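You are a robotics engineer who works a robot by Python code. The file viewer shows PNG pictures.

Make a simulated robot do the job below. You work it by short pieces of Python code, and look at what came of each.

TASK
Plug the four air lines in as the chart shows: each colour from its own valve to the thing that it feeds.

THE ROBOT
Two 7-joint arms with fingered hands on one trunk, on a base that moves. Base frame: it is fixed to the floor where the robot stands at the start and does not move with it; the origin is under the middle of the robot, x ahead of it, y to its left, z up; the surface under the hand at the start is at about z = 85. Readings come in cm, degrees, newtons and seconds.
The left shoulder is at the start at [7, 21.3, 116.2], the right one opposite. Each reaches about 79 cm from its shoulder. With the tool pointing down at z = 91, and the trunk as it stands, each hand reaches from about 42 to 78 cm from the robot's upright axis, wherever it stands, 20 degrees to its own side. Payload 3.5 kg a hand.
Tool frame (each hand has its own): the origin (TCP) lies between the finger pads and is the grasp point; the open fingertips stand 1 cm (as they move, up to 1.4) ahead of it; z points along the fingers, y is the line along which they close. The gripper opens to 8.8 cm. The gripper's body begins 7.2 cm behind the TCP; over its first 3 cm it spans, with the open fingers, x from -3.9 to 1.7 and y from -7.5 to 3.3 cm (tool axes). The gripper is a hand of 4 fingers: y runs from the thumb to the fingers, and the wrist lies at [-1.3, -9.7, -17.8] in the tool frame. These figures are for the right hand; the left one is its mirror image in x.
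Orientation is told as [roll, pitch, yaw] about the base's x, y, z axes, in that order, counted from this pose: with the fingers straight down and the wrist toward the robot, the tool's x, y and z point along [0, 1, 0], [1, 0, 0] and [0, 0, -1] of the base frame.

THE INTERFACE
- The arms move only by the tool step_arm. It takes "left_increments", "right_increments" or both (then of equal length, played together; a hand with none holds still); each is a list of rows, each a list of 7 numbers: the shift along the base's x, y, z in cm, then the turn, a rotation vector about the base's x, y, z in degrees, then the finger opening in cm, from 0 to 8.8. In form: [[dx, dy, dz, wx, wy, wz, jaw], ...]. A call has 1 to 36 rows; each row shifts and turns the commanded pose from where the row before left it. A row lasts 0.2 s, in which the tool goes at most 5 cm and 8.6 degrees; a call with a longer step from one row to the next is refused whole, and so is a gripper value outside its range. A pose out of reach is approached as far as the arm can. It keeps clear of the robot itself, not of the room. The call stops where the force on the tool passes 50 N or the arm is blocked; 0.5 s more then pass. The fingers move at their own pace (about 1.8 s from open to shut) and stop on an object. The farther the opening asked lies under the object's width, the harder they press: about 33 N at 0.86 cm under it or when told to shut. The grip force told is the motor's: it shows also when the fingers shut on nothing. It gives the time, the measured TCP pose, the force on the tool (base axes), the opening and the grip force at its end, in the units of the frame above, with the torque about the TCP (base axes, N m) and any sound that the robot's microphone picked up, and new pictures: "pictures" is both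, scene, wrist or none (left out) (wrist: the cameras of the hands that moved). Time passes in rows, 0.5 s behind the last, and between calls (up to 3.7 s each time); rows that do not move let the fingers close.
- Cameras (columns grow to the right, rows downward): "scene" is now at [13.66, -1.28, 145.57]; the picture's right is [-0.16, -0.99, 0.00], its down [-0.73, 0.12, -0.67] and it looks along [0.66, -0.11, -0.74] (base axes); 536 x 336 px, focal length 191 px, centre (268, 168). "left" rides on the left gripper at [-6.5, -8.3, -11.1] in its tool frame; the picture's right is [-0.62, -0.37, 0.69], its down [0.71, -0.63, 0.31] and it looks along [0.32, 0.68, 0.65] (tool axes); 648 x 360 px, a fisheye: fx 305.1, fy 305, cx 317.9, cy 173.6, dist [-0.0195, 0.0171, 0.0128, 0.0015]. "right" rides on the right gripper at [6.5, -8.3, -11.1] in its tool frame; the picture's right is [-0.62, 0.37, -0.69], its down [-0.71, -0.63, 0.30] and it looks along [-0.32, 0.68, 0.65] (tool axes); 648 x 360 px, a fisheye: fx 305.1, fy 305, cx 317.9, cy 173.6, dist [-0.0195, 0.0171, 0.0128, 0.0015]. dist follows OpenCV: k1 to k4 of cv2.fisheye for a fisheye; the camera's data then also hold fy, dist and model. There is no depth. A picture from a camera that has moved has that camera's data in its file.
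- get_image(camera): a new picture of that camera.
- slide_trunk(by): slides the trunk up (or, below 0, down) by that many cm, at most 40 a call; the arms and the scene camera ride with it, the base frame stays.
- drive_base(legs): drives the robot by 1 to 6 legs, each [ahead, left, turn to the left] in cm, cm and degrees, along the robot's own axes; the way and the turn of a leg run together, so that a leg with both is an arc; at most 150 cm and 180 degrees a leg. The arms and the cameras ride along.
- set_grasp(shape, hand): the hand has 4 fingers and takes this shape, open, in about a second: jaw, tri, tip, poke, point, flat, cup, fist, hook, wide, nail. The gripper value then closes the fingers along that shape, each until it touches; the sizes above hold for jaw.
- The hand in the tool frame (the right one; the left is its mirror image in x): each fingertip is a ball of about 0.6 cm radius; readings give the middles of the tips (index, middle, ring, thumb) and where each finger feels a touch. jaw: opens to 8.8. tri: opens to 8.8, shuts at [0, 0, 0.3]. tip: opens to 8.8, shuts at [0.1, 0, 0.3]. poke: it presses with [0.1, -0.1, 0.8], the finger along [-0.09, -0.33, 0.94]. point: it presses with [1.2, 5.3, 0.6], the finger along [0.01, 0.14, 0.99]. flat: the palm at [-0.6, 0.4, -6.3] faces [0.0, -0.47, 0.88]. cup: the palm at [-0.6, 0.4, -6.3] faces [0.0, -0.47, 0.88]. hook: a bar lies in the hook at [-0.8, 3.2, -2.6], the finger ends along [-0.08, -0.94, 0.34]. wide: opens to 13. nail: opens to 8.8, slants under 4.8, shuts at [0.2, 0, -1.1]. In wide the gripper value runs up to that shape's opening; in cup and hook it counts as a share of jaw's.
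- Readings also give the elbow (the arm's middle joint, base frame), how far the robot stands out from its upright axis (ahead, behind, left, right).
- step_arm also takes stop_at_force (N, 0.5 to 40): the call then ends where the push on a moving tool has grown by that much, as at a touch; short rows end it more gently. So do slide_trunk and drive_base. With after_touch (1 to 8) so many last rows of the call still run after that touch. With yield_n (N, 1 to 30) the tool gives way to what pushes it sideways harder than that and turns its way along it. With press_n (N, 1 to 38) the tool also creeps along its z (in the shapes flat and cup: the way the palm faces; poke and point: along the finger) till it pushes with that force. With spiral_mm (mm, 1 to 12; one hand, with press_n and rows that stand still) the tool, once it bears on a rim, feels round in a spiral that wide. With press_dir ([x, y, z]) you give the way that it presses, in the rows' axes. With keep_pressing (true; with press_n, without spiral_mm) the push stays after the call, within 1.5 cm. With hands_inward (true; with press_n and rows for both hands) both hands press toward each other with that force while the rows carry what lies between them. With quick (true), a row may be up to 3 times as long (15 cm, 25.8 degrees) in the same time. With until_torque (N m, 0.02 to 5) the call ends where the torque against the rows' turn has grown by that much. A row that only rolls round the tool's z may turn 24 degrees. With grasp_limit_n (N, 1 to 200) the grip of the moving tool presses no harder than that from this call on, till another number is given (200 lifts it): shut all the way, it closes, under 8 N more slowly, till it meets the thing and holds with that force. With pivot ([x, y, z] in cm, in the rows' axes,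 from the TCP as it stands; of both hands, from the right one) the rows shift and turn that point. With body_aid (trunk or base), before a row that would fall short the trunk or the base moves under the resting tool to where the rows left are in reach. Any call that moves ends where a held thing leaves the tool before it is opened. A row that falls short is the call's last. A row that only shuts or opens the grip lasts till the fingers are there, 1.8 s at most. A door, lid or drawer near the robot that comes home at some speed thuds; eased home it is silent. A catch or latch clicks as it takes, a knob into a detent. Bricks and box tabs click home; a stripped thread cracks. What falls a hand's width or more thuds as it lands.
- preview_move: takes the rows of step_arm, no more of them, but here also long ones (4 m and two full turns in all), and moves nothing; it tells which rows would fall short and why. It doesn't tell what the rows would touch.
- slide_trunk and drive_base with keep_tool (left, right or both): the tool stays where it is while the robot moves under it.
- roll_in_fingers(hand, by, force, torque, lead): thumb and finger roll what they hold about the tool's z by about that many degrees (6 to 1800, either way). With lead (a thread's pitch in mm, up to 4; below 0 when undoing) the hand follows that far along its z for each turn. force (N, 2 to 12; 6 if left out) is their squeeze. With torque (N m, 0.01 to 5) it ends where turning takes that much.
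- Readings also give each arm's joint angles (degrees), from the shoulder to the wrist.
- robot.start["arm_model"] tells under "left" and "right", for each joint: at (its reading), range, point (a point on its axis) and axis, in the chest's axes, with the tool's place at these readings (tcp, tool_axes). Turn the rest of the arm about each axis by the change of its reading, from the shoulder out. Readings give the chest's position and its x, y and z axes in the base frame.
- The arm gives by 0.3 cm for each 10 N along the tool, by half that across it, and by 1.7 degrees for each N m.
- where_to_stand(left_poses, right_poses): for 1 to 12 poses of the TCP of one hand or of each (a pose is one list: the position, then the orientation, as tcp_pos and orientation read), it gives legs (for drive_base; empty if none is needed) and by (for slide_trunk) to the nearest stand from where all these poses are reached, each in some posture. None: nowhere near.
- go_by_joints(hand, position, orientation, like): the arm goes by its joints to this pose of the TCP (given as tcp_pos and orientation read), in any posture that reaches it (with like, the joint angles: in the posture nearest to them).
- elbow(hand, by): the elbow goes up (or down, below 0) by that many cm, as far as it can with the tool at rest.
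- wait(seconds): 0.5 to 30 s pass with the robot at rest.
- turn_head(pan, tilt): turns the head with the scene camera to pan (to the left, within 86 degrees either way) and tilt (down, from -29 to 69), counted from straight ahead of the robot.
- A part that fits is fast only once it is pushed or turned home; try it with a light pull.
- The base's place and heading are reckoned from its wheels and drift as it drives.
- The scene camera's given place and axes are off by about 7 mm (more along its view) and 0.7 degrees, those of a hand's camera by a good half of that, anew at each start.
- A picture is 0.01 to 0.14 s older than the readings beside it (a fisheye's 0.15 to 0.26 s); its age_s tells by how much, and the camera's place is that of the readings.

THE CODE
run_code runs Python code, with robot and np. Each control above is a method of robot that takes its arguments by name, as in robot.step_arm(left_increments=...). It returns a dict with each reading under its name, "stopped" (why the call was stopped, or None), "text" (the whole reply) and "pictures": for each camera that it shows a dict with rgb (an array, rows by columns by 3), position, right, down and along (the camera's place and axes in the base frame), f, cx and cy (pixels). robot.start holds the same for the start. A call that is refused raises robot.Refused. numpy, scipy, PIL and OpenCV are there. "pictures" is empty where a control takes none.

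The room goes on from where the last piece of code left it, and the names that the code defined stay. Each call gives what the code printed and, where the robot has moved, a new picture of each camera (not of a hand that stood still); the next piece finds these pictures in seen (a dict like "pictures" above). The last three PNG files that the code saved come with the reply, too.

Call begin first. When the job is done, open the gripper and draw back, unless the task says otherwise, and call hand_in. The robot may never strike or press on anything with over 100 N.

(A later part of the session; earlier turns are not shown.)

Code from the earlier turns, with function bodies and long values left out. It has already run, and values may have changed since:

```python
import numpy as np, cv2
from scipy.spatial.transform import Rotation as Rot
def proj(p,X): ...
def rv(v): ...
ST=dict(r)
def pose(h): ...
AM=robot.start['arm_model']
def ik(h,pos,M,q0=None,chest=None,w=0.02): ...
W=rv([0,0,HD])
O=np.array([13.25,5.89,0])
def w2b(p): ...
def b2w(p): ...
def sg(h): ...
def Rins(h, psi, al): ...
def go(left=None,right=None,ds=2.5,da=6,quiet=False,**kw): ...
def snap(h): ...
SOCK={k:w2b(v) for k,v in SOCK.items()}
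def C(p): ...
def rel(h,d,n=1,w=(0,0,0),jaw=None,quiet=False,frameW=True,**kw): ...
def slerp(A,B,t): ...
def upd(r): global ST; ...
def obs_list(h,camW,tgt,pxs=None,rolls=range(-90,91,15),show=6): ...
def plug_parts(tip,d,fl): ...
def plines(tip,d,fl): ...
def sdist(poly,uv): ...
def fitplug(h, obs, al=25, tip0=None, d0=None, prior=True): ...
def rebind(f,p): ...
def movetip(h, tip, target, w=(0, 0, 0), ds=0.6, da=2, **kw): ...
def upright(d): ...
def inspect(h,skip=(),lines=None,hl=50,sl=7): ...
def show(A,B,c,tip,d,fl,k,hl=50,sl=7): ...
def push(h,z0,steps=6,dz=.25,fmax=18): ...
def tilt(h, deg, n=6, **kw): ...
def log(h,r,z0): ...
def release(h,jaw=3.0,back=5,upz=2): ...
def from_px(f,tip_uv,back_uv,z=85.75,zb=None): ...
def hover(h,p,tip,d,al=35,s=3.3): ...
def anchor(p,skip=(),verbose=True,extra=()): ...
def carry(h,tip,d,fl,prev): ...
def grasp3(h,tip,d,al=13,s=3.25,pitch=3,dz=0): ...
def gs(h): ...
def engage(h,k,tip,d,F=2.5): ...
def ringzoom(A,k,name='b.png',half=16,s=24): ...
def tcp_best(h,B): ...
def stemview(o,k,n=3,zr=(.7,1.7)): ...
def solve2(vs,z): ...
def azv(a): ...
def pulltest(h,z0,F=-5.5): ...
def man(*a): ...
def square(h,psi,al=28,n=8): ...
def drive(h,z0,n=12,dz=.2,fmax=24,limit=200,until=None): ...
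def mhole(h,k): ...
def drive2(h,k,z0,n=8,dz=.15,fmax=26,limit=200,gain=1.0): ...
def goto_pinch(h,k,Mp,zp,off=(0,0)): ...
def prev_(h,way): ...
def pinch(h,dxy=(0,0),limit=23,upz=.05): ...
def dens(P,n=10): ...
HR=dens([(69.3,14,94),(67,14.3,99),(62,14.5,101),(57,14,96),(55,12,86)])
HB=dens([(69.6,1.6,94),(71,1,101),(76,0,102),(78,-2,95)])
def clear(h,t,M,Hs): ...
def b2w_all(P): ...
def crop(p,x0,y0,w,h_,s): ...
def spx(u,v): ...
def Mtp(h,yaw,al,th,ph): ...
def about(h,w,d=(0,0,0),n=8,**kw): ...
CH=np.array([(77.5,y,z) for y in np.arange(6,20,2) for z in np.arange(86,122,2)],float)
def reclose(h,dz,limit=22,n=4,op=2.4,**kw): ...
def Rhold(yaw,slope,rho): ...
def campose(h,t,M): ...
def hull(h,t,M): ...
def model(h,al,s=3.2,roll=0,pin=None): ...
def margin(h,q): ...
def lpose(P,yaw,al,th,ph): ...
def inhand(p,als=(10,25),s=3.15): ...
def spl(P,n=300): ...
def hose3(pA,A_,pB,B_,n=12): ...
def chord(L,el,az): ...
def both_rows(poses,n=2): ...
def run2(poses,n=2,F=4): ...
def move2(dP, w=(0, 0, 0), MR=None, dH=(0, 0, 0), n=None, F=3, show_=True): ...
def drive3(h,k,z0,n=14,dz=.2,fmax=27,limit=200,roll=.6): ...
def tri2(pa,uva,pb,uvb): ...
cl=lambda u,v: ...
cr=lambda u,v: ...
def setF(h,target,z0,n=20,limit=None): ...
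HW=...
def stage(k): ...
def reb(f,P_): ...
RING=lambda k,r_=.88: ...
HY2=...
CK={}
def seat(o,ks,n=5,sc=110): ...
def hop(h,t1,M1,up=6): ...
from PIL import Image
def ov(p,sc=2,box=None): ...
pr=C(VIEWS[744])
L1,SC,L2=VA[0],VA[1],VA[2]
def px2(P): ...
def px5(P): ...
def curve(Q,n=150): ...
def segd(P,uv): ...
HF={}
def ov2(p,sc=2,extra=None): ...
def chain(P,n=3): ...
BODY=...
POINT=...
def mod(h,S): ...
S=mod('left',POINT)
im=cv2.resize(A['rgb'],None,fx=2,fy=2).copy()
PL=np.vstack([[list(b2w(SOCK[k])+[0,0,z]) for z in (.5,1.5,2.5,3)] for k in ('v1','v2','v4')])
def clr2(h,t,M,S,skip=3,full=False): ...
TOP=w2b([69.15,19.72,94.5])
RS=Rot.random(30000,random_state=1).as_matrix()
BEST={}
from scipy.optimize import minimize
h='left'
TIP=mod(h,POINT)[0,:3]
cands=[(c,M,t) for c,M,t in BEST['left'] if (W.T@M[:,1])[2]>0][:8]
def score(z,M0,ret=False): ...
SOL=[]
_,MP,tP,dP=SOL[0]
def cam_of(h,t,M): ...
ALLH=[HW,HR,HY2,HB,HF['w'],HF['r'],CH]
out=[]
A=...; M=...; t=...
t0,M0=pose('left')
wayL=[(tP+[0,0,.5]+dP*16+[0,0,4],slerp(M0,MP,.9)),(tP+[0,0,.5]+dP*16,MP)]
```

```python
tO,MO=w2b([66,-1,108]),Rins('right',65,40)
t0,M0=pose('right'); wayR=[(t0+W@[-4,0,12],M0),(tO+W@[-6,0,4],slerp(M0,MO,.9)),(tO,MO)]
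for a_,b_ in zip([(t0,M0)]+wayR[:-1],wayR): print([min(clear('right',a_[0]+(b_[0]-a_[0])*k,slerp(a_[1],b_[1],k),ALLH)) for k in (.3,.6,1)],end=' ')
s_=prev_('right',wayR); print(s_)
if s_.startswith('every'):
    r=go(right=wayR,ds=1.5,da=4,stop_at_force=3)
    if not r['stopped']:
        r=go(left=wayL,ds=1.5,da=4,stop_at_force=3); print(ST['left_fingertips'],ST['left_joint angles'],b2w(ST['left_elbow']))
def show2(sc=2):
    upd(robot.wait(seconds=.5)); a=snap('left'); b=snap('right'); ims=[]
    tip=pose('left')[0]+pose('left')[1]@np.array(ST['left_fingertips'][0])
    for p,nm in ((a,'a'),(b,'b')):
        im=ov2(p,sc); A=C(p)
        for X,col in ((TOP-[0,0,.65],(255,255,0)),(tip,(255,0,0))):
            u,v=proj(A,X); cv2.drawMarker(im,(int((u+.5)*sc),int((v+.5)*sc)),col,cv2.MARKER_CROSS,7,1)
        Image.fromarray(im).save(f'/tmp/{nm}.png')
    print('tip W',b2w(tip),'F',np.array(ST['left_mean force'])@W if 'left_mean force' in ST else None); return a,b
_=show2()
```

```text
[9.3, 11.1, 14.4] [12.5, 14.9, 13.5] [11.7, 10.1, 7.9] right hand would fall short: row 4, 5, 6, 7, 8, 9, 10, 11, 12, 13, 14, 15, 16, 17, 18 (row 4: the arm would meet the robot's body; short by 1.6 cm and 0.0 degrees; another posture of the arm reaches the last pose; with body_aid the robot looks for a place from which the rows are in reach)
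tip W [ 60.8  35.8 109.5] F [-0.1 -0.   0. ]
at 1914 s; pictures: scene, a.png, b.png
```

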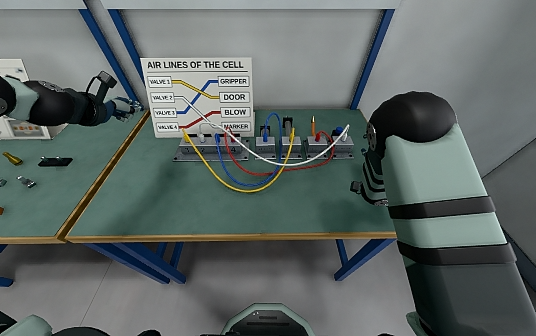

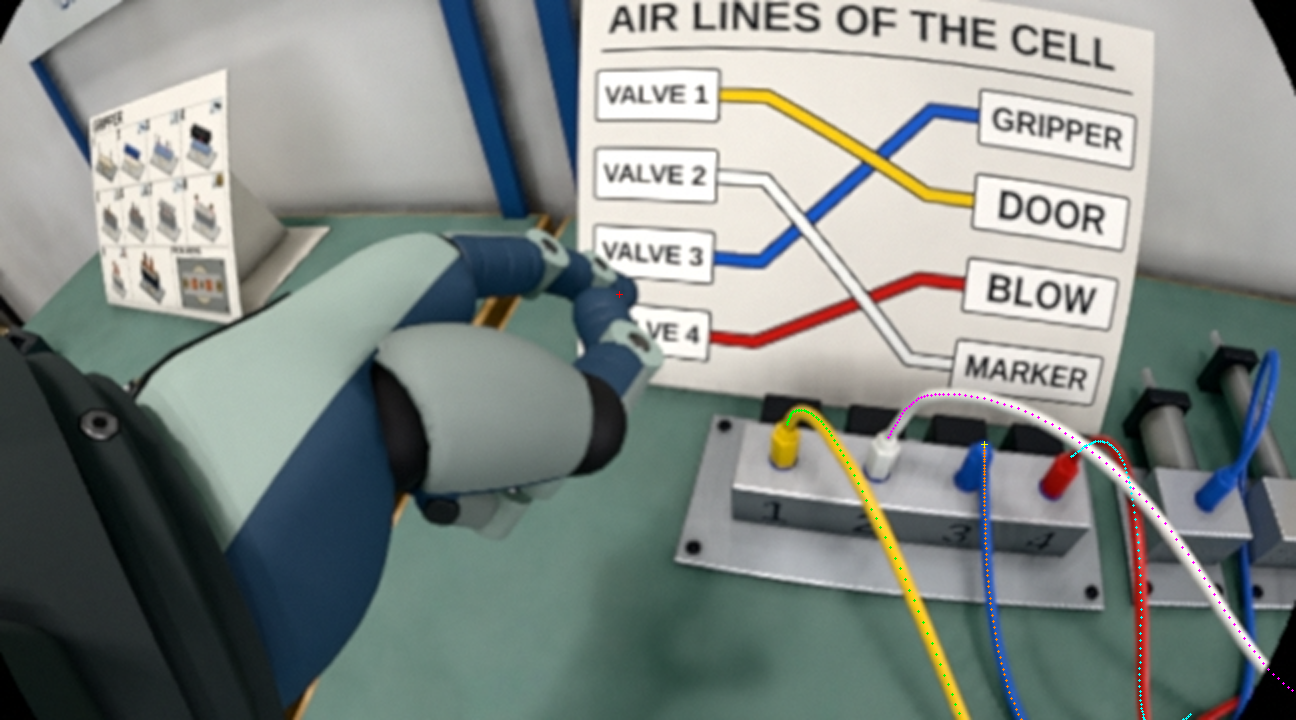

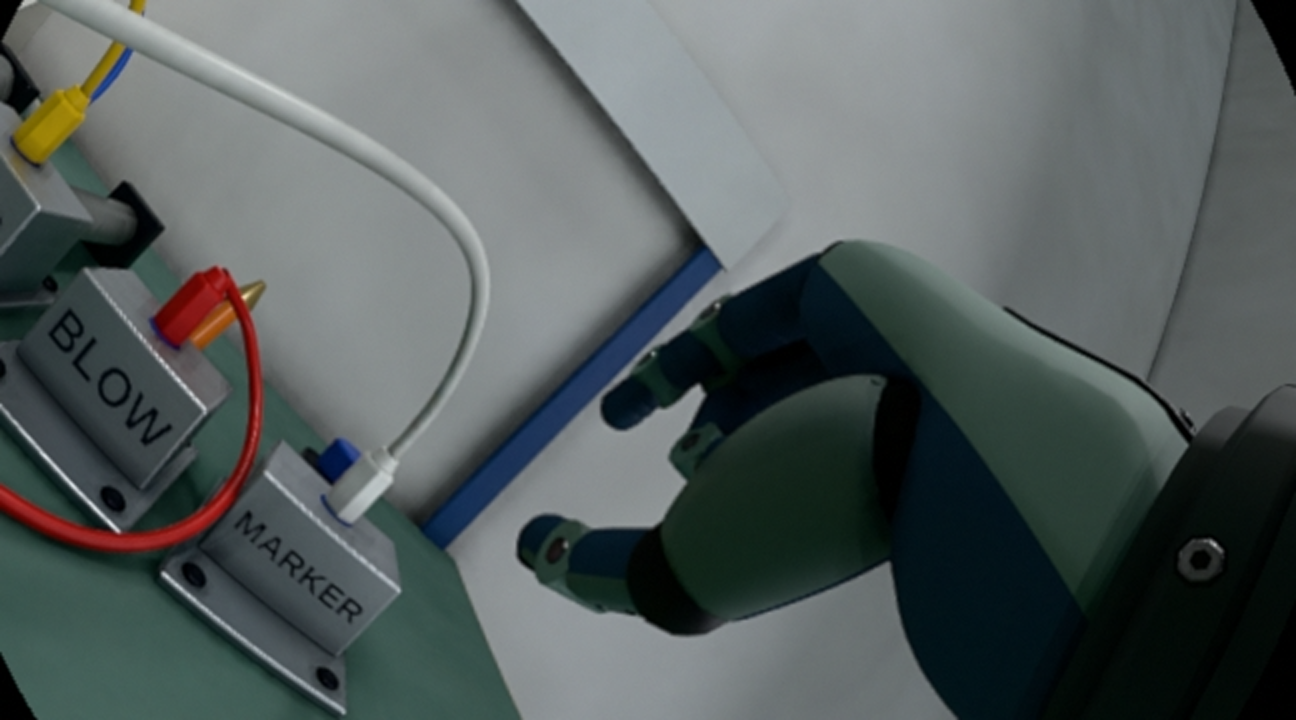

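```python
t0,M0=pose('right'); ok=None
for d1,k1,d2,k2 in (([-1,-2,6],.3,[0,0,13],.8),([0,-4,5],.4,[2,-2,13],.9),([0,0,7],.1,[2,2,13],.5),([-2,-4,3],.5,[0,-2,12],1)):
    wayR=[(t0+W@d1,slerp(M0,MO,k1)),(t0+W@d2,slerp(M0,MO,k2)),(tO+W@[-3,0,4],MO),(tO,MO)]
    cl=[[min(clear('right',a_[0]+(b_[0]-a_[0])*k,slerp(a_[1],b_[1],k),ALLH)) for k in (.3,.6,1)] for a_,b_ in zip([(t0,M0)]+wayR[:-1],wayR)]
    s_=prev_('right',wayR); print(cl,s_[:160])
    if s_.startswith('every') and np.min(cl)>4: ok=wayR;break
if ok:
    r=go(right=ok,ds=1.5,da=4,stop_at_force=3)
    if not r['stopped']:
        r=go(left=wayL,ds=1.5,da=4,stop_at_force=3); print(ST['left_fingertips'],ST['left_joint angles'],b2w(ST['left_elbow']))
    _=show2()
```

```text
[[8.8, 9.7, 10.9], [10.8, 11.2, 12.3], [10.7, 11.5, 12.3], [11.1, 9.8, 7.9]] right hand would fall short: row 2, 3, 4, 5, 6, 7, 8, 9, 10, 11, 12, 13, 14, 15, 16, 17, 18, 19, 20 (row 2: the arm would meet the robot's body; short by 1.6 cm
[[9.1, 10.2, 11.6], [11.2, 11.3, 12.4], [9.9, 10.7, 12.3], [11.1, 9.8, 7.9]] right hand would fall short: row 2, 3, 4, 5, 6, 7, 8, 9, 10, 11, 12, 13, 14, 15, 16, 17, 18, 19, 20, 21, 22, 23 (row 2: joint 2 at its end (1 is at the shoulder
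[[8.2, 8.6, 9.2], [9.1, 9.5, 10.5], [10.9, 12.5, 12.3], [11.1, 9.8, 7.9]] right hand would fall short: row 2, 3, 4, 5, 6, 7, 8, 9, 10, 11, 12, 13, 14, 15, 16, 17 (row 2: the arm would meet the robot's body; short by 2.2 cm and 2.0 deg
[[9.4, 10.8, 12.7], [12.1, 11.9, 12.7], [9.4, 10.4, 12.3], [11.1, 9.8, 7.9]] right hand would fall short: row 2, 3, 4, 5, 6, 7, 8, 9, 10, 11, 12, 14, 15, 16, 17, 18, 19, 20, 21, 22, 23 (row 2: the arm would meet the robot's body; short b
at 1914 s; pictures: scene
```

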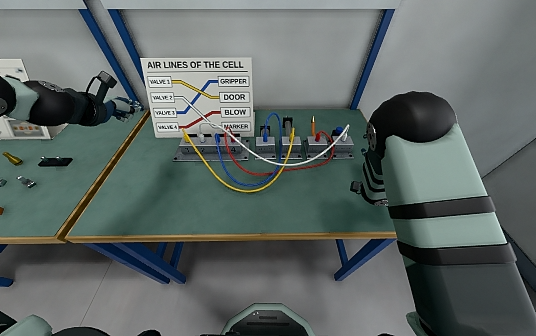

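```python
t0,M0=pose('right'); print(np.round(W.T@M0,2).tolist(), b2w(ST['right_elbow']), b2w(t0+M0@[-1.3,-9.7,-17.8]), AM['right']['range'])
print({k:(b2w(v[0]).round(1).tolist(),np.round(W.T@v[1][:,2],2).tolist()) for k,v in CK.items()})
for d in ([0,0,10],[0,-10,0],[0,-8,8],[-10,0,0],[4,-6,10],[0,10,8],[-8,8,4]):
    print(d,prev_('right',[(t0+W@d,M0)])[:170])
for w_ in ([20,0,0],[-20,0,0],[0,20,0],[0,-20,0],[0,0,20],[0,0,-20]):
    print('w',w_,prev_('right',[(t0,W@rv(w_)@W.T@M0)])[:170])
```

```text
[[0.01, 0.52, 0.86], [1.0, 0.0, -0.01], [-0.01, 0.86, -0.52]] [ 32.4 -17.5 122.9] [ 38.5 -30.9  99.3] [[-66.0, 170.0], [-23.0, 147.0], [-147.0, 147.0], [2.0, 144.0], [-84.0, 84.0], [-115.0, 115.0], [-172.0, 172.0]]
{'v': ([56.2, 16.7, 103.3], [0.92, -0.15, -0.35]), 'a': ([57.2, -8.7, 102.1], [0.92, -0.0, -0.4]), 'b': ([58.9, -29.6, 98.3], [0.85, -0.01, -0.52])}
[0, 0, 10] right hand would fall short: row 2, 3, 4 (row 2: the arm would meet the robot's body; short by 1.1 cm and 0.0 degrees; another posture of the arm reaches the last pose; w
[0, -10, 0] every row is in reach
[0, -8, 8] every row is in reach
[-10, 0, 0] every row is in reach
[4, -6, 10] right hand would fall short: row 3, 4, 5 (row 3: joint 2 at its end (1 is at the shoulder); short by 0.9 cm and 0.0 degrees; another posture of the arm reaches the last p
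[0, 10, 8] right hand would fall short: row 3, 4, 5 (row 3: the arm would meet the robot's body; short by 0.3 cm and 0.0 degrees; another posture of the arm reaches the last pose; w
[-8, 8, 4] every row is in reach
w [20, 0, 0] every row is in reach
w [-20, 0, 0] every row is in reach
w [0, 20, 0] right hand would fall short: row 2, 3 (row 2: joint 2 at its end (1 is at the shoulder); short by 0.0 cm and 7.0 degrees; another posture of the arm reaches the last pose
w [0, -20, 0] every row is in reach
w [0, 0, 20] every row is in reach
w [0, 0, -20] every row is in reach
at 1914 s; pictures: scene
```

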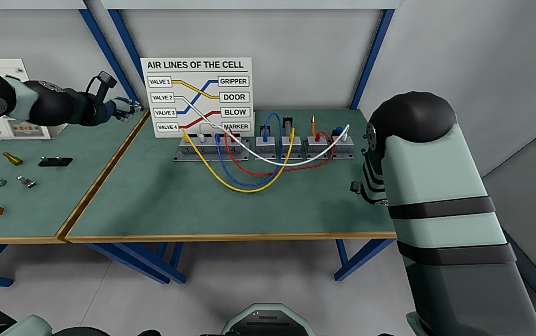

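```python
t0,M0=pose('right'); ok=None
def Rw(w): return W@rv(w)@W.T
for d1,w1,d2,M2 in (([-3,0,3],[0,0,30],[-2,4,10],Rins('right',55,30)),([-6,4,4],[0,0,30],[-4,8,11],Rins('right',50,20)),([-6,4,4],[20,-15,20],[-4,10,11],Rins('right',45,15)),([-8,8,4],[30,-20,20],[-4,14,11],Rins('right',50,15))):
    wayR=[(t0+W@d1,Rw(w1)@M0),(t0+W@d2,M2),(tO+W@[-4,-6,4],slerp(M2,MO,.6)),(tO,MO)]
    cl=[[min(clear('right',a_[0]+(b_[0]-a_[0])*k,slerp(a_[1],b_[1],k),ALLH)) for k in (.3,.6,1)] for a_,b_ in zip([(t0,M0)]+wayR[:-1],wayR)]
    s_=prev_('right',wayR); print(cl,s_[:200])
    if s_.startswith('every') and np.min(cl)>4: ok=wayR;break
if ok:
    r=go(right=ok,ds=1.5,da=4,stop_at_force=3); print(ST['right_joint angles'])
    if not r['stopped']:
        r=go(left=wayL,ds=1.5,da=4,stop_at_force=3); print(ST['left_fingertips'],ST['left_joint angles'],b2w(ST['left_elbow']))
    _=show2()
```

```text
[[8.6, 9.3, 10.4], [10.0, 9.8, 10.0], [9.3, 9.7, 12.5], [11.1, 9.6, 7.9]] right hand would fall short: row 4, 6, 7, 8, 9, 10, 11, 12, 13, 14, 15, 16, 17, 18, 19, 20, 21, 22, 23, 24, 25, 26, 27 (row 4: the arm would meet the robot's body; short by 0.8 cm and 6.0 degrees; ano
[[8.7, 9.9, 11.9], [11.6, 11.5, 11.6], [10.9, 10.7, 12.6], [11.0, 9.5, 7.9]] right hand would fall short: row 4, 5, 6, 7, 8, 9, 10, 11, 12, 13, 14, 15, 16, 17, 18, 19, 20, 21, 22, 23, 24, 25, 26 (row 4: joint 6 at its end (1 is at the shoulder); short by 0.3 cm and 1.0 degrees
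[[9.0, 10.2, 11.8], [11.4, 11.7, 11.9], [11.1, 10.9, 12.6], [11.0, 9.5, 7.9]] right hand would fall short: row 4, 5, 9, 10, 11, 12, 13, 14, 15, 16, 17, 18, 19, 20, 21, 22, 23, 24 (row 4: joint 6 at its end (1 is at the shoulder); short by 0.3 cm and 1.0 degrees; another posture
[[9.1, 10.2, 12.5], [12.1, 12.4, 11.9], [11.0, 11.3, 12.6], [11.0, 9.5, 7.9]] right hand would fall short: row 5, 6, 9, 10, 11, 12, 13, 14, 15, 16, 18, 19, 20, 21, 22, 23 (row 5: joint 6 at its end (1 is at the shoulder); short by 2.0 cm and 7.0 degrees; another posture of the
at 1914 s; pictures: scene
```

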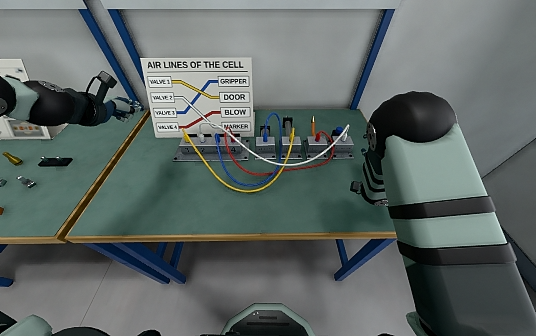

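```python
t0,M0=pose('right'); way=[(t0+W@[-6,6,3],Rw([0,-12,0])@M0)]
s_=prev_('right',way); print(s_[:200],clear('right',*way[0],ALLH))
if s_.startswith('every'):
    go(right=way,ds=1.5,da=4,stop_at_force=3); print(ST['right_joint angles'],b2w(ST['right_elbow']))
    r=upd(robot.elbow(hand='right',by=-14)); print(r['text'][:300]); print(ST['right_joint angles'],b2w(ST['right_elbow']),b2w(ST['right_tcp_pos']))
```

```text
every row is in reach [10.9, 33.5, 20.9, 30.3, 21.0, 27.0, 38.1]
  right W [ 52.9 -23.7 101.3] ori [-1.4, -70.4, -8.6] F [-0.7, -0.3, 0.5] M [0.01, 0.0, -0.01] w 3.07 g 0.2
[131.4, 20.7, 12.7, 133.9, 40.8, 110.0, 18.2] [ 29.5 -31.1 125.7]
time: 1920.1
left_tcp_pos: [74.13, 29.32, 108.9]
left_orientation: [-39.9, 0.4, 30.2]
left_force: [0.5, -0.1, -0.4]
left_moment: [0.02, 0.01, 0.02]
left_width: 8.06
left_grip_force: 0.1
left_shape: point
left_fingertips: [[-1.19, 5.18, 0.03], [0.75, -0.57, -4.74], [2.11, -0.8, -5.3], [-1.49, 2.62, -
[114.2, 44.4, 45.8, 132.4, 82.3, 113.8, 24.2] [ 28.3 -40.4 116.6] [ 52.9 -23.7 101.2]
at 1920 s; pictures: scene, right
```

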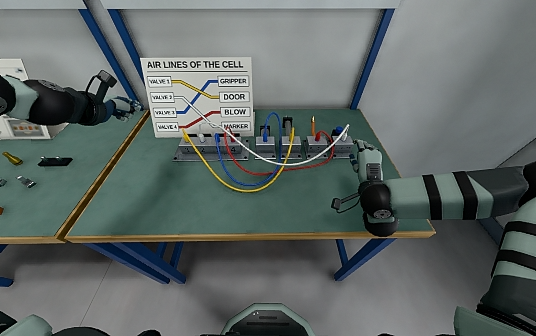

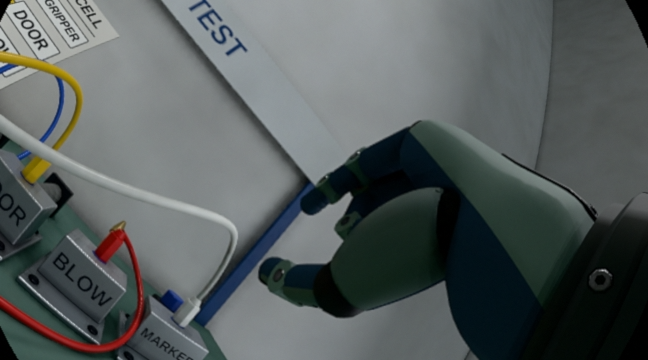

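```python
t0,M0=pose('right'); ok=None
for d1,k1 in (([2,2,9],.5),([0,0,8],.6),([3,6,9],.4)):
    wayR=[(t0+W@d1,slerp(M0,MO,k1)),(tO+W@[-4,-4,4],MO),(tO,MO)]
    cl=[[min(clear('right',a_[0]+(b_[0]-a_[0])*k,slerp(a_[1],b_[1],k),ALLH)) for k in (.3,.6,1)] for a_,b_ in zip([(t0,M0)]+wayR[:-1],wayR)]
    s_=prev_('right',wayR); print(cl,s_[:200])
    if s_.startswith('every') and np.min(cl)>4: ok=wayR;break
if ok:
    r=go(right=ok,ds=1.5,da=4,stop_at_force=3); print(ST['right_joint angles'])
    if not r['stopped']:
        r=go(left=wayL,ds=1.5,da=4,stop_at_force=3); print(ST['left_fingertips'],ST['left_joint angles'],b2w(ST['left_elbow']))
    _=show2()
```

```text
[[10.9, 11.5, 13.1], [13.3, 13.2, 12.5], [11.0, 9.6, 7.9]] right hand would fall short: row 4, 5, 6, 7, 8, 9, 10, 11, 12, 13, 14, 15, 16 (row 4: joint 5 at its end (1 is at the shoulder); short by 1.2 cm and 5.0 degrees; another posture of the arm reaches the
[[11.4, 12.4, 13.9], [12.8, 12.7, 12.5], [11.0, 9.6, 7.9]] right hand would fall short: row 4, 5, 6, 7, 8, 9, 10, 11, 12, 13, 14, 15, 16, 17 (row 4: the arm would meet the robot's body; short by 0.4 cm and 2.0 degrees; another posture of the arm reaches the l
[[10.4, 11.0, 13.1], [14.1, 13.2, 12.5], [11.0, 9.6, 7.9]] every row is in reach
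  right W [ 66.   -1.1 108.2] ori [50.3, -0.3, -34.7] F [0.0, 1.0, 0.0] M [0.02, -0.01, 0.03] w 3.07 g 0.1
[139.9, 8.8, 34.8, 88.2, 16.2, 3.3, 41.1]
  left W [ 51.3  19.3 100.4] ori [-26.2, -29.8, 27.2] F [0.2, 0.6, -0.8] M [-0.03, -0.02, 0.02] w 8.06 g 0.0
[[-1.19, 5.18, 0.03], [0.75, -0.57, -4.74], [2.11, -0.8, -5.3], [-1.49, 2.62, -2.27]] [147.4, 7.5, 33.1, 137.7, 69.2, 42.1, 70.2] [ 24.6  23.6 132.9]
tip W [ 55.3  21.  103.4] F [-0.1 -0.1  0.1]
at 1944 s; pictures: scene, right, left, a.png, b.png
```

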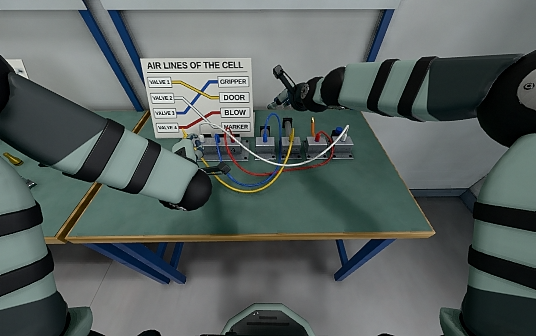

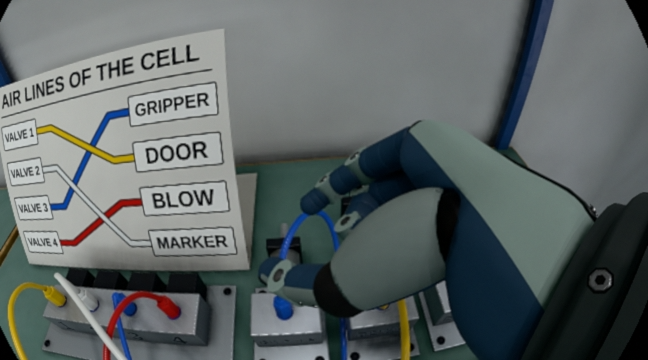

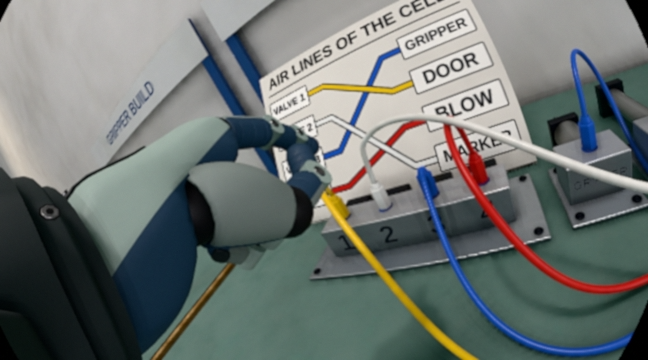

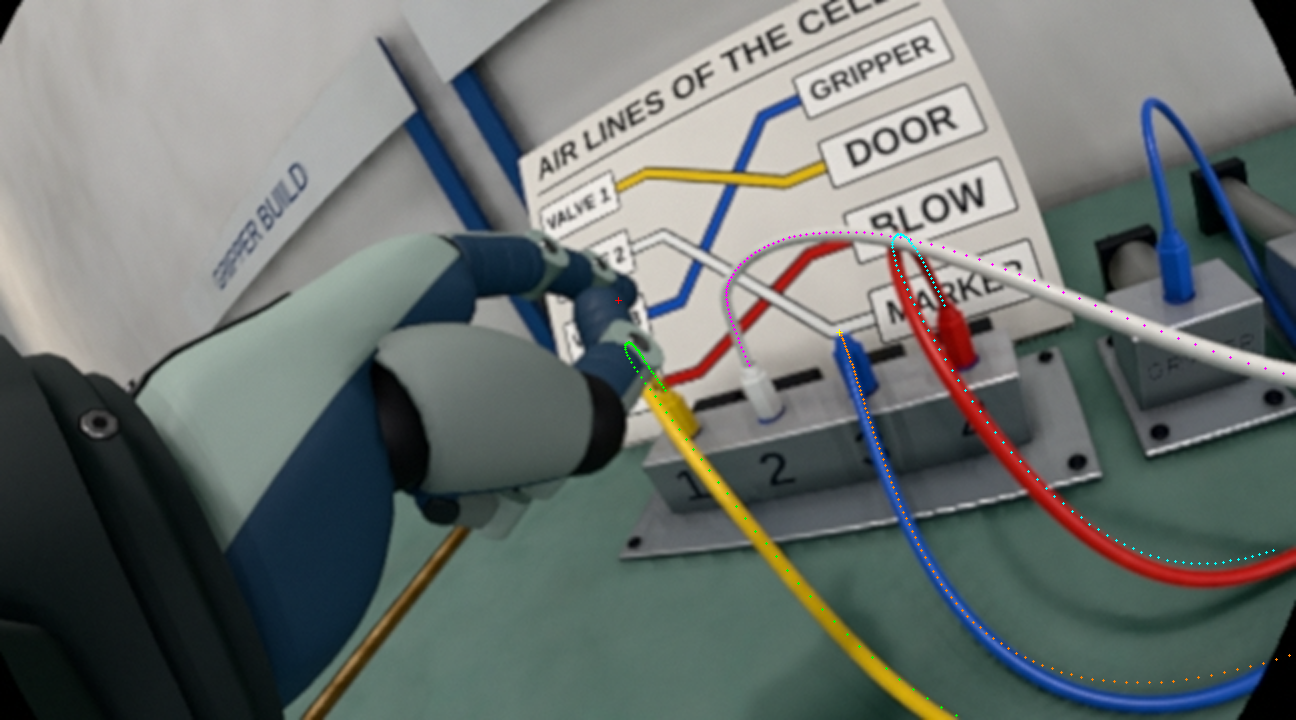

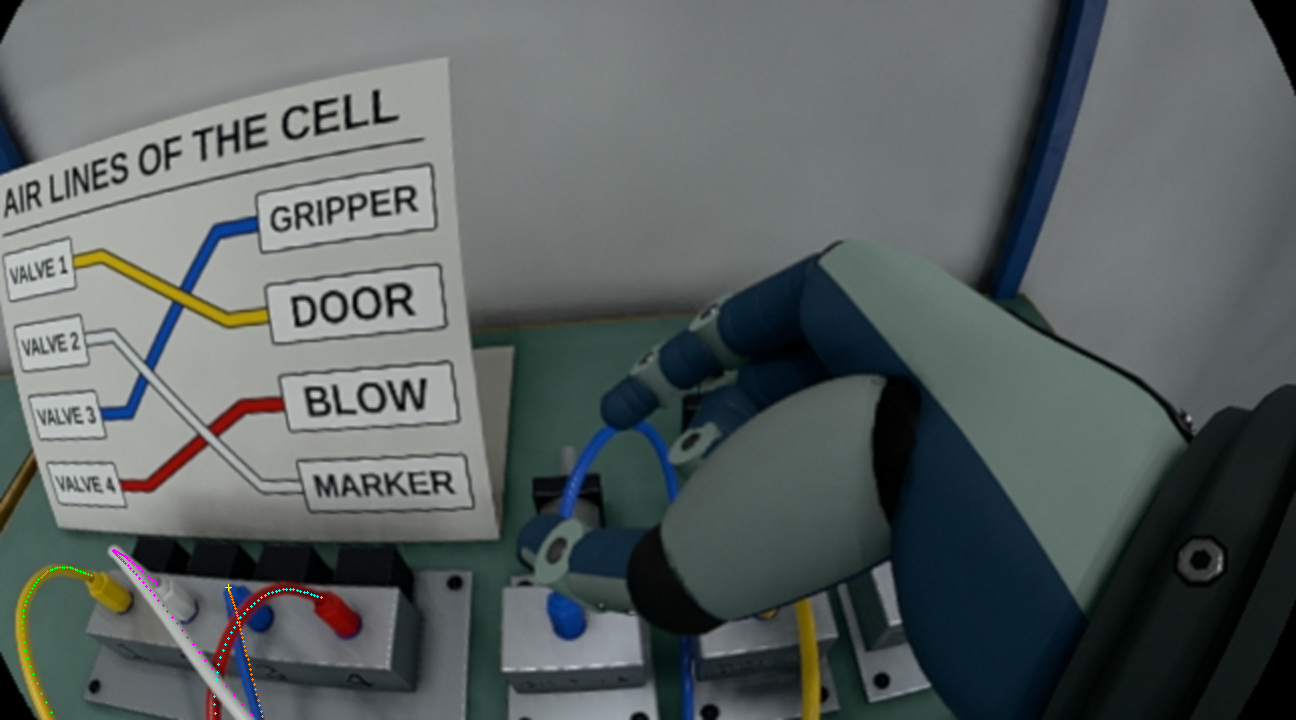

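```python
def tipL(): 
    t,M=pose('left'); return t+M@np.array(ST['left_fingertips'][0])
TIP=np.array(ST['left_fingertips'][0]); tP=TOP-MP@TIP
print([clr2('left',tP+[0,0,.5]+dP*s,MP,POINT).round(1) for s in (10,8,6,4,2,0)])
way=[(tP+[0,0,.5]+dP*6,MP)]; s_=prev_('left',way+[(tP,MP)]); print(s_)
if s_.startswith('every'):
    go(left=way,ds=.6,da=3,stop_at_force=2); _=show2(); print(ST['left_joint angles'],b2w(ST['left_elbow']))
```

```text
[np.float64(4.1), np.float64(2.5), np.float64(1.4), np.float64(1.3), np.float64(1.0), np.float64(0.9)]
every row is in reach
  left W [60.4 18.6 95.1] ori [-26.0, -29.9, 27.7] F [0.5, 0.7, 0.1] M [0.01, 0.0, 0.02] w 8.06 g 0.1
tip W [64.5 20.4 98.2] F [0.1 0.1 0.3]
[132.4, 7.5, 28.3, 114.5, 55.2, 45.9, 51.3] [ 30.5  23.7 127.4]
at 1950 s; pictures: scene, left, a.png, b.png
```

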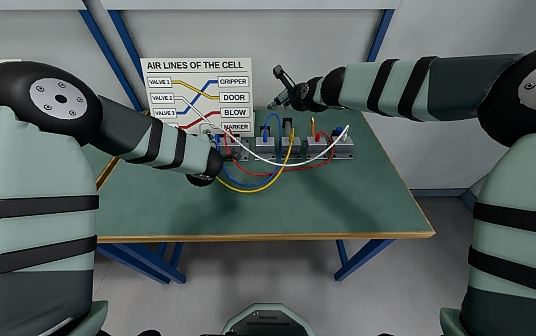

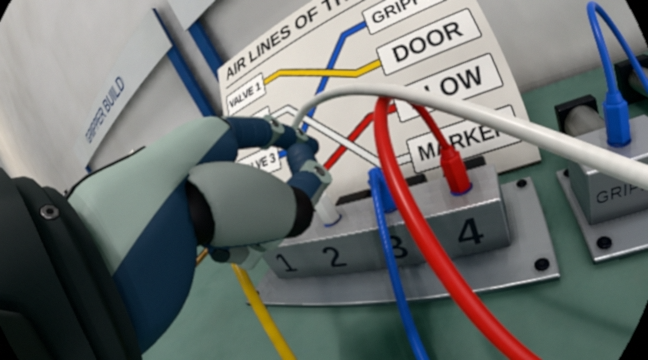

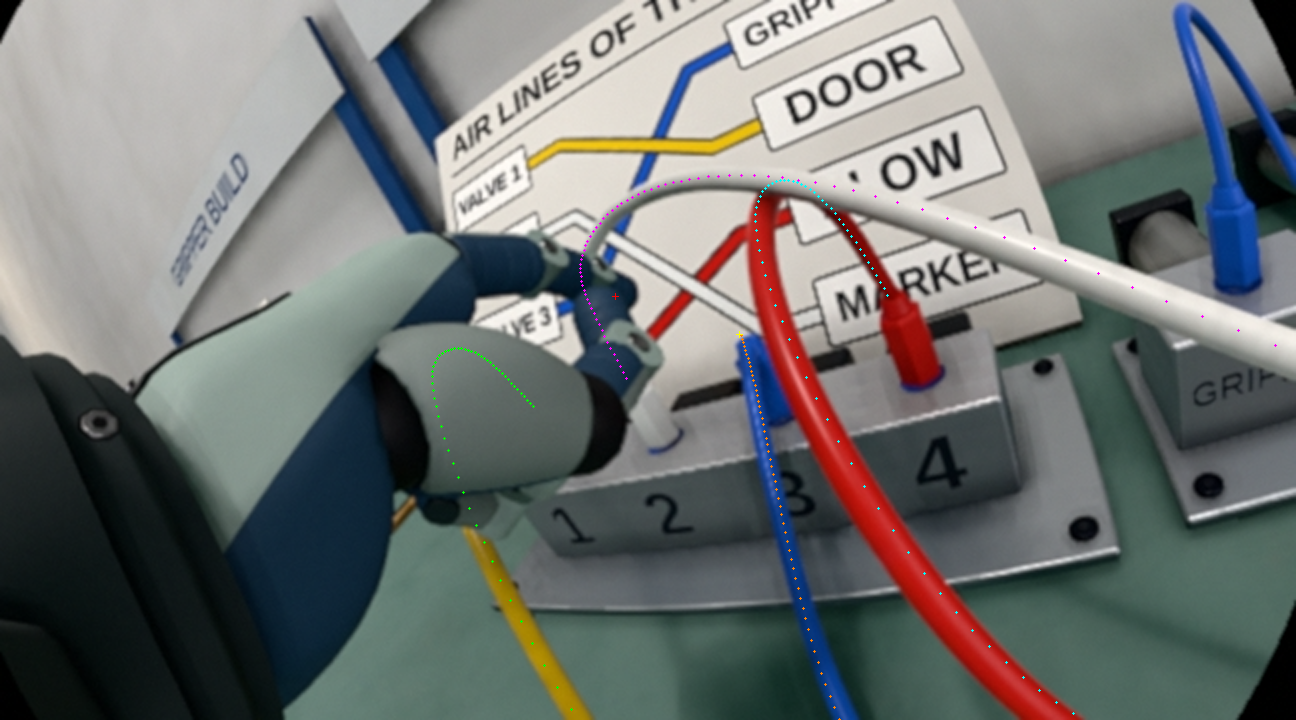

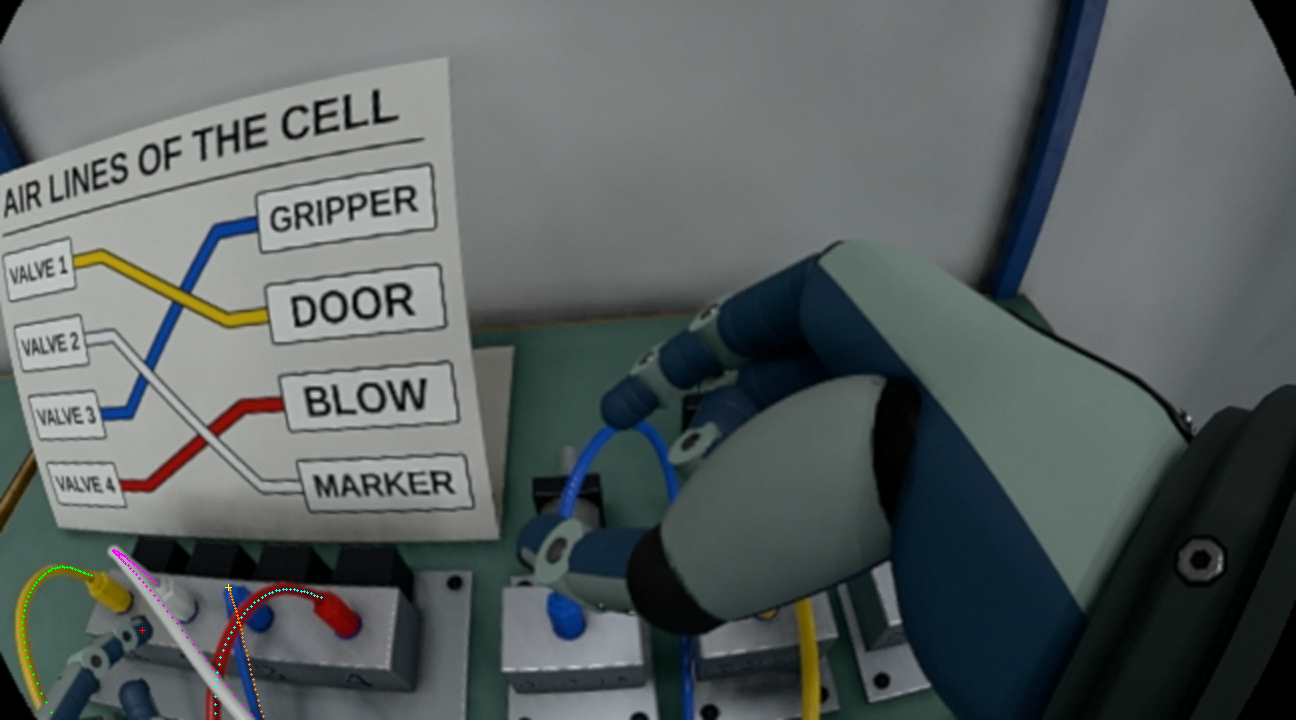

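```python
def zoom(p,X,half=22,sc=14,marks=()):
    A=C(p); u,v=proj(A,X); u0,v0=int(u)-half,int(v)-half
    im=cv2.resize(cv2.getRectSubPix(A['rgb'],(2*half,2*half),(u0+half-.5,v0+half-.5)),None,fx=sc,fy=sc,interpolation=cv2.INTER_CUBIC); im=(255*(im/255.)**.7).astype(np.uint8).copy()
    for Y,col in marks:
        a,b=proj(A,Y); cv2.drawMarker(im,(int((a-u0+.5)*sc),int((b-v0+.5)*sc)),col,cv2.MARKER_CROSS,12,1)
    return im,(u0,v0)
def avg(h,n=4):
    ps_=[snap(h) for _ in range(n)]; p=dict(ps_[-1]); p['rgb']=np.mean([q['rgb'] for q in ps_],0).round().astype(np.uint8); return p
def z2():
    upd(robot.wait(seconds=.5)); a,b=avg('left'),avg('right'); S3=SOCK['v3']
    mk=[(S3+[0,0,z],(255,255,0)) for z in (0,1,2,3,3.9)]+[(tipL(),(255,0,0)),(SOCK['v4'],(0,255,255)),(SOCK['v2'],(0,255,255))]
    i1,o1=zoom(a,S3+[0,0,2.5],45,8,mk); i2,o2=zoom(b,S3+[0,0,3],30,12,mk)
    Image.fromarray(np.hstack([i1,i2])).save('/tmp/c.png'); print(o1,o2,'tip',b2w(tipL()).round(2).tolist(),'F',np.array(ST['left_mean force'])@W); return a,b
go(left=(tP+[0,0,.5]+dP*1.5,MP),ds=.5,da=3,stop_at_force=2); _=show2(); B0=z2()
```

```text
left W [63.7 18.1 92.9] ori [-26.0, -29.9, 27.7] F [-0.1, -0.4, 1.1] M [-0.06, 0.0, -0.01] w 8.06 g 0.0
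tip W [67.7 19.8 95.9] F [-0.  -0.1  0.4]
(300, 135) (87, 267) tip [67.71, 19.83, 95.9] F [-0.2  0.2 -0.1]
at 1954 s; pictures: scene, left, a.png, b.png, c.png
```

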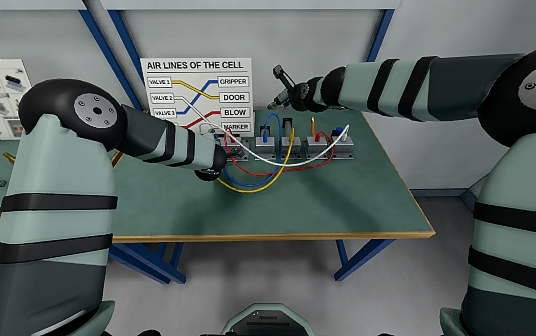

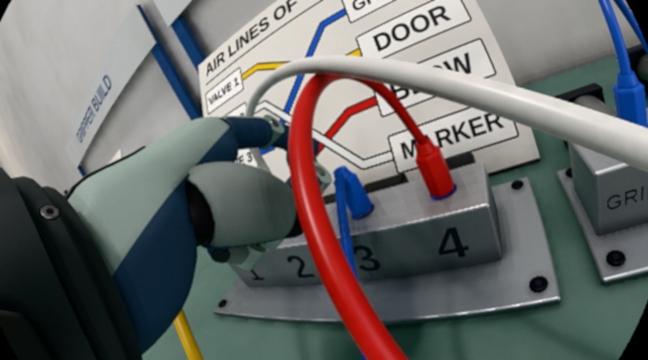

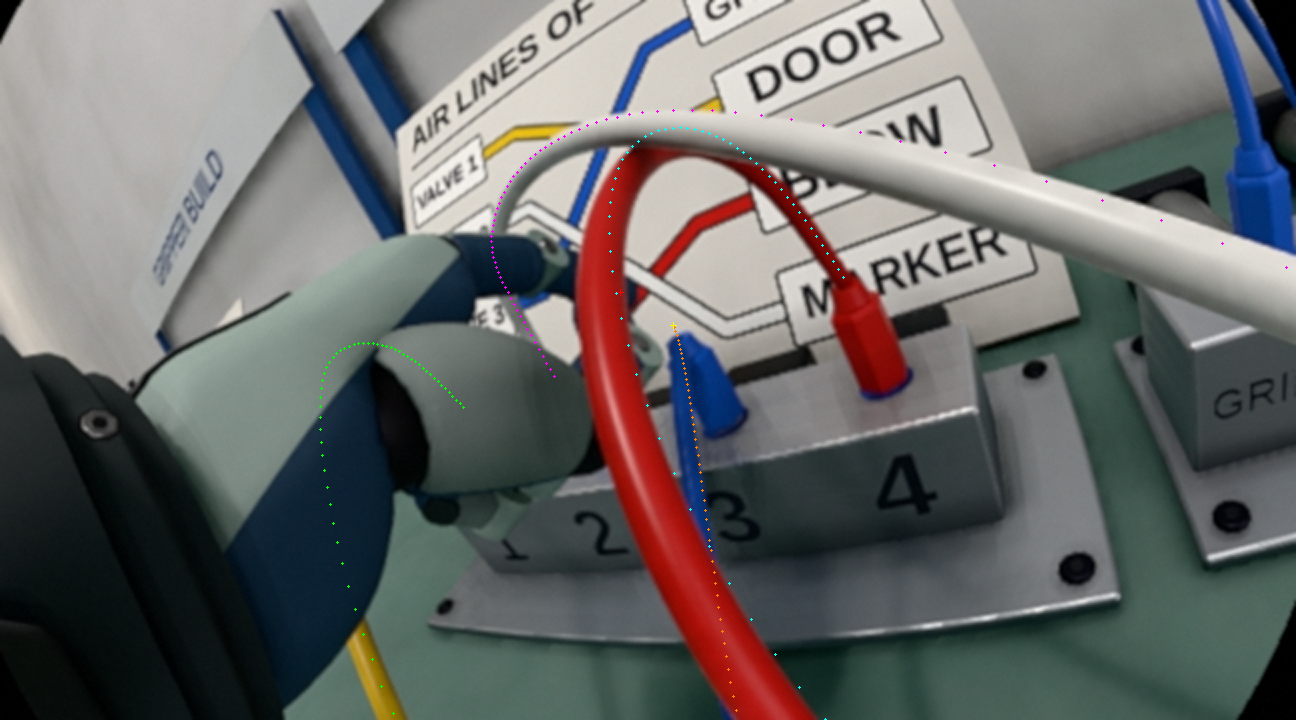

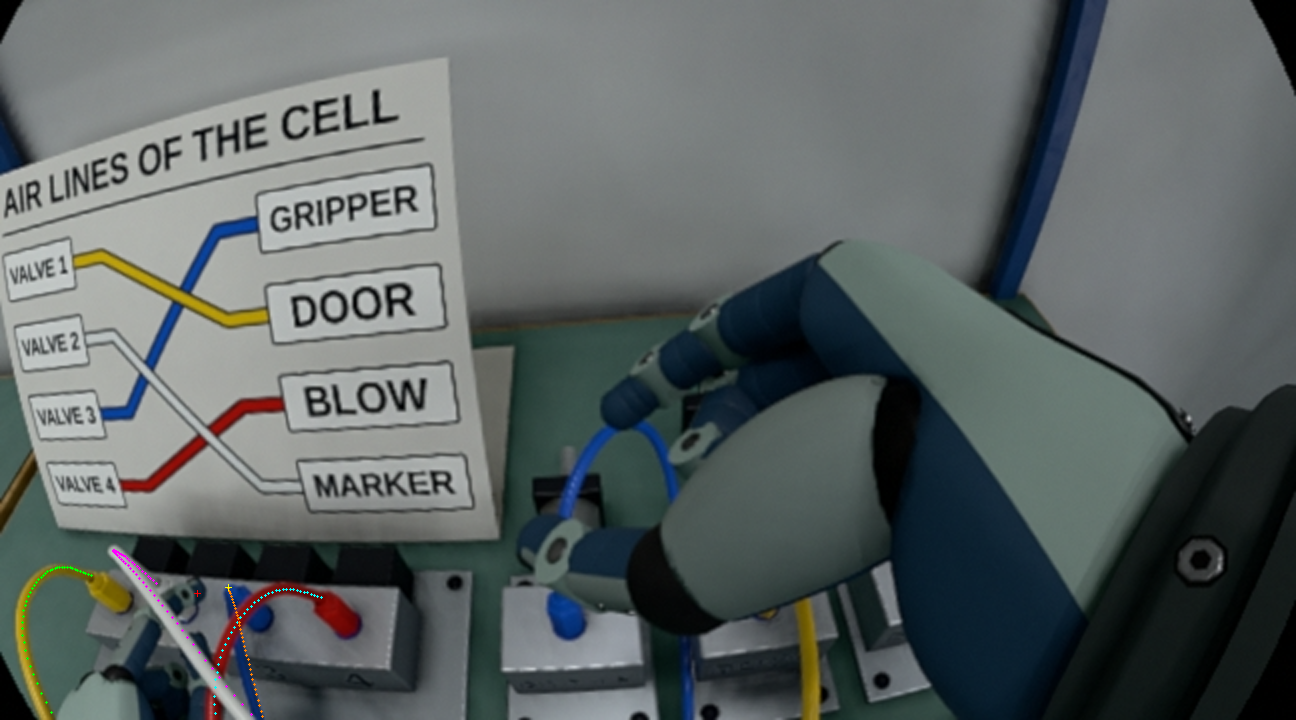

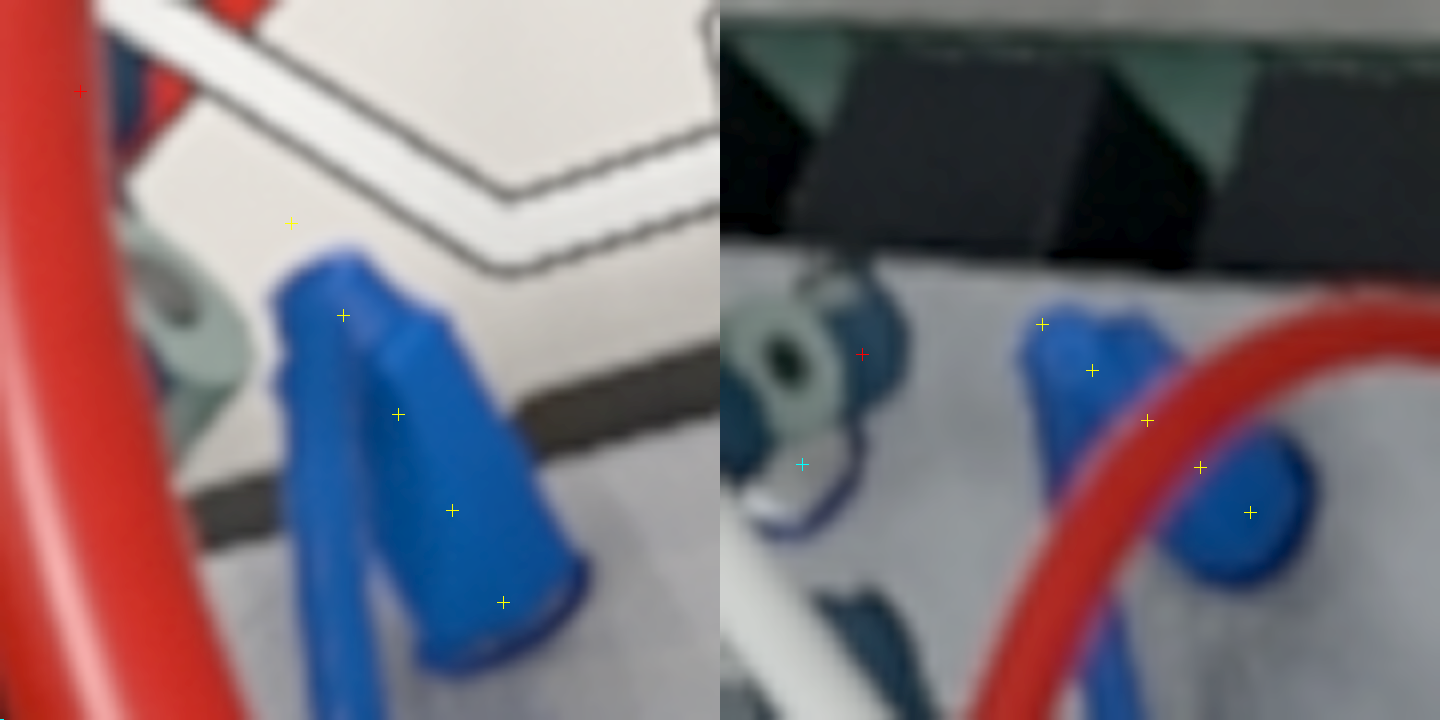

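```python
for it in range(2):
    e=w2b([69.12,19.72,94.7])-tipL(); n=max(1,int(np.linalg.norm(e)/.4)+1)
    r=rel('left',e@W,n,quiet=True,stop_at_force=2); upd(robot.wait(seconds=.5)); print(b2w(tipL()).round(2).tolist(),np.array(ST['left_mean force'])@W,r['stopped'])
    if r['stopped'] or np.linalg.norm(w2b([69.12,19.72,94.7])-tipL())<.1: break
B1=z2()
def st():
    upd(robot.wait(seconds=.5)); F=np.array(ST['left_mean force'])@W
    print('tip',b2w(tipL()).round(2).tolist(),'tcpz',ST['left_tcp_pos'][2],'F',F.round(1),ST['left_fingertips'][0],ST.get('left_touch'),ST.get('heard','')); return F
for i in range(8):
    r=rel('left',[0,0,-.15],1,quiet=True); F=st()
    if F[2]>1.2 or np.linalg.norm(F)>2: break
B2=z2()
```

```text
[69.23, 19.7, 94.64] [-0.1  0.4 -0.1] None
[69.15, 19.74, 94.64] [ 0.1 -0.1 -0.3] None
(283, 133) (87, 267) tip [69.14, 19.73, 94.64] F [-0.3 -0.1  0.1]
tip [69.07, 19.78, 94.55] tcpz 91.54 F [-0.1  0.3  0.1] [-1.19, 5.18, 0.03] None 
tip [69.21, 19.83, 94.44] tcpz 91.43 F [-0.4 -0.5 -0.1] [-1.19, 5.18, 0.03] None 
tip [69.14, 19.76, 94.2] tcpz 91.19 F [-0.3 -0.1  0. ] [-1.19, 5.18, 0.03] None 
tip [69.22, 19.75, 94.25] tcpz 91.1 F [-0.3 -0.6  0.9] [-1.24, 5.27, -0.05] None 
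tip [69.11, 19.76, 94.13] tcpz 90.98 F [-0.7 -0.1  2.1] [-1.24, 5.27, -0.05] None 
(275, 123) (87, 267) tip [69.13, 19.84, 94.08] F [-0.5 -0.7  2.5]
at 1963 s; pictures: scene, left, c.png
```

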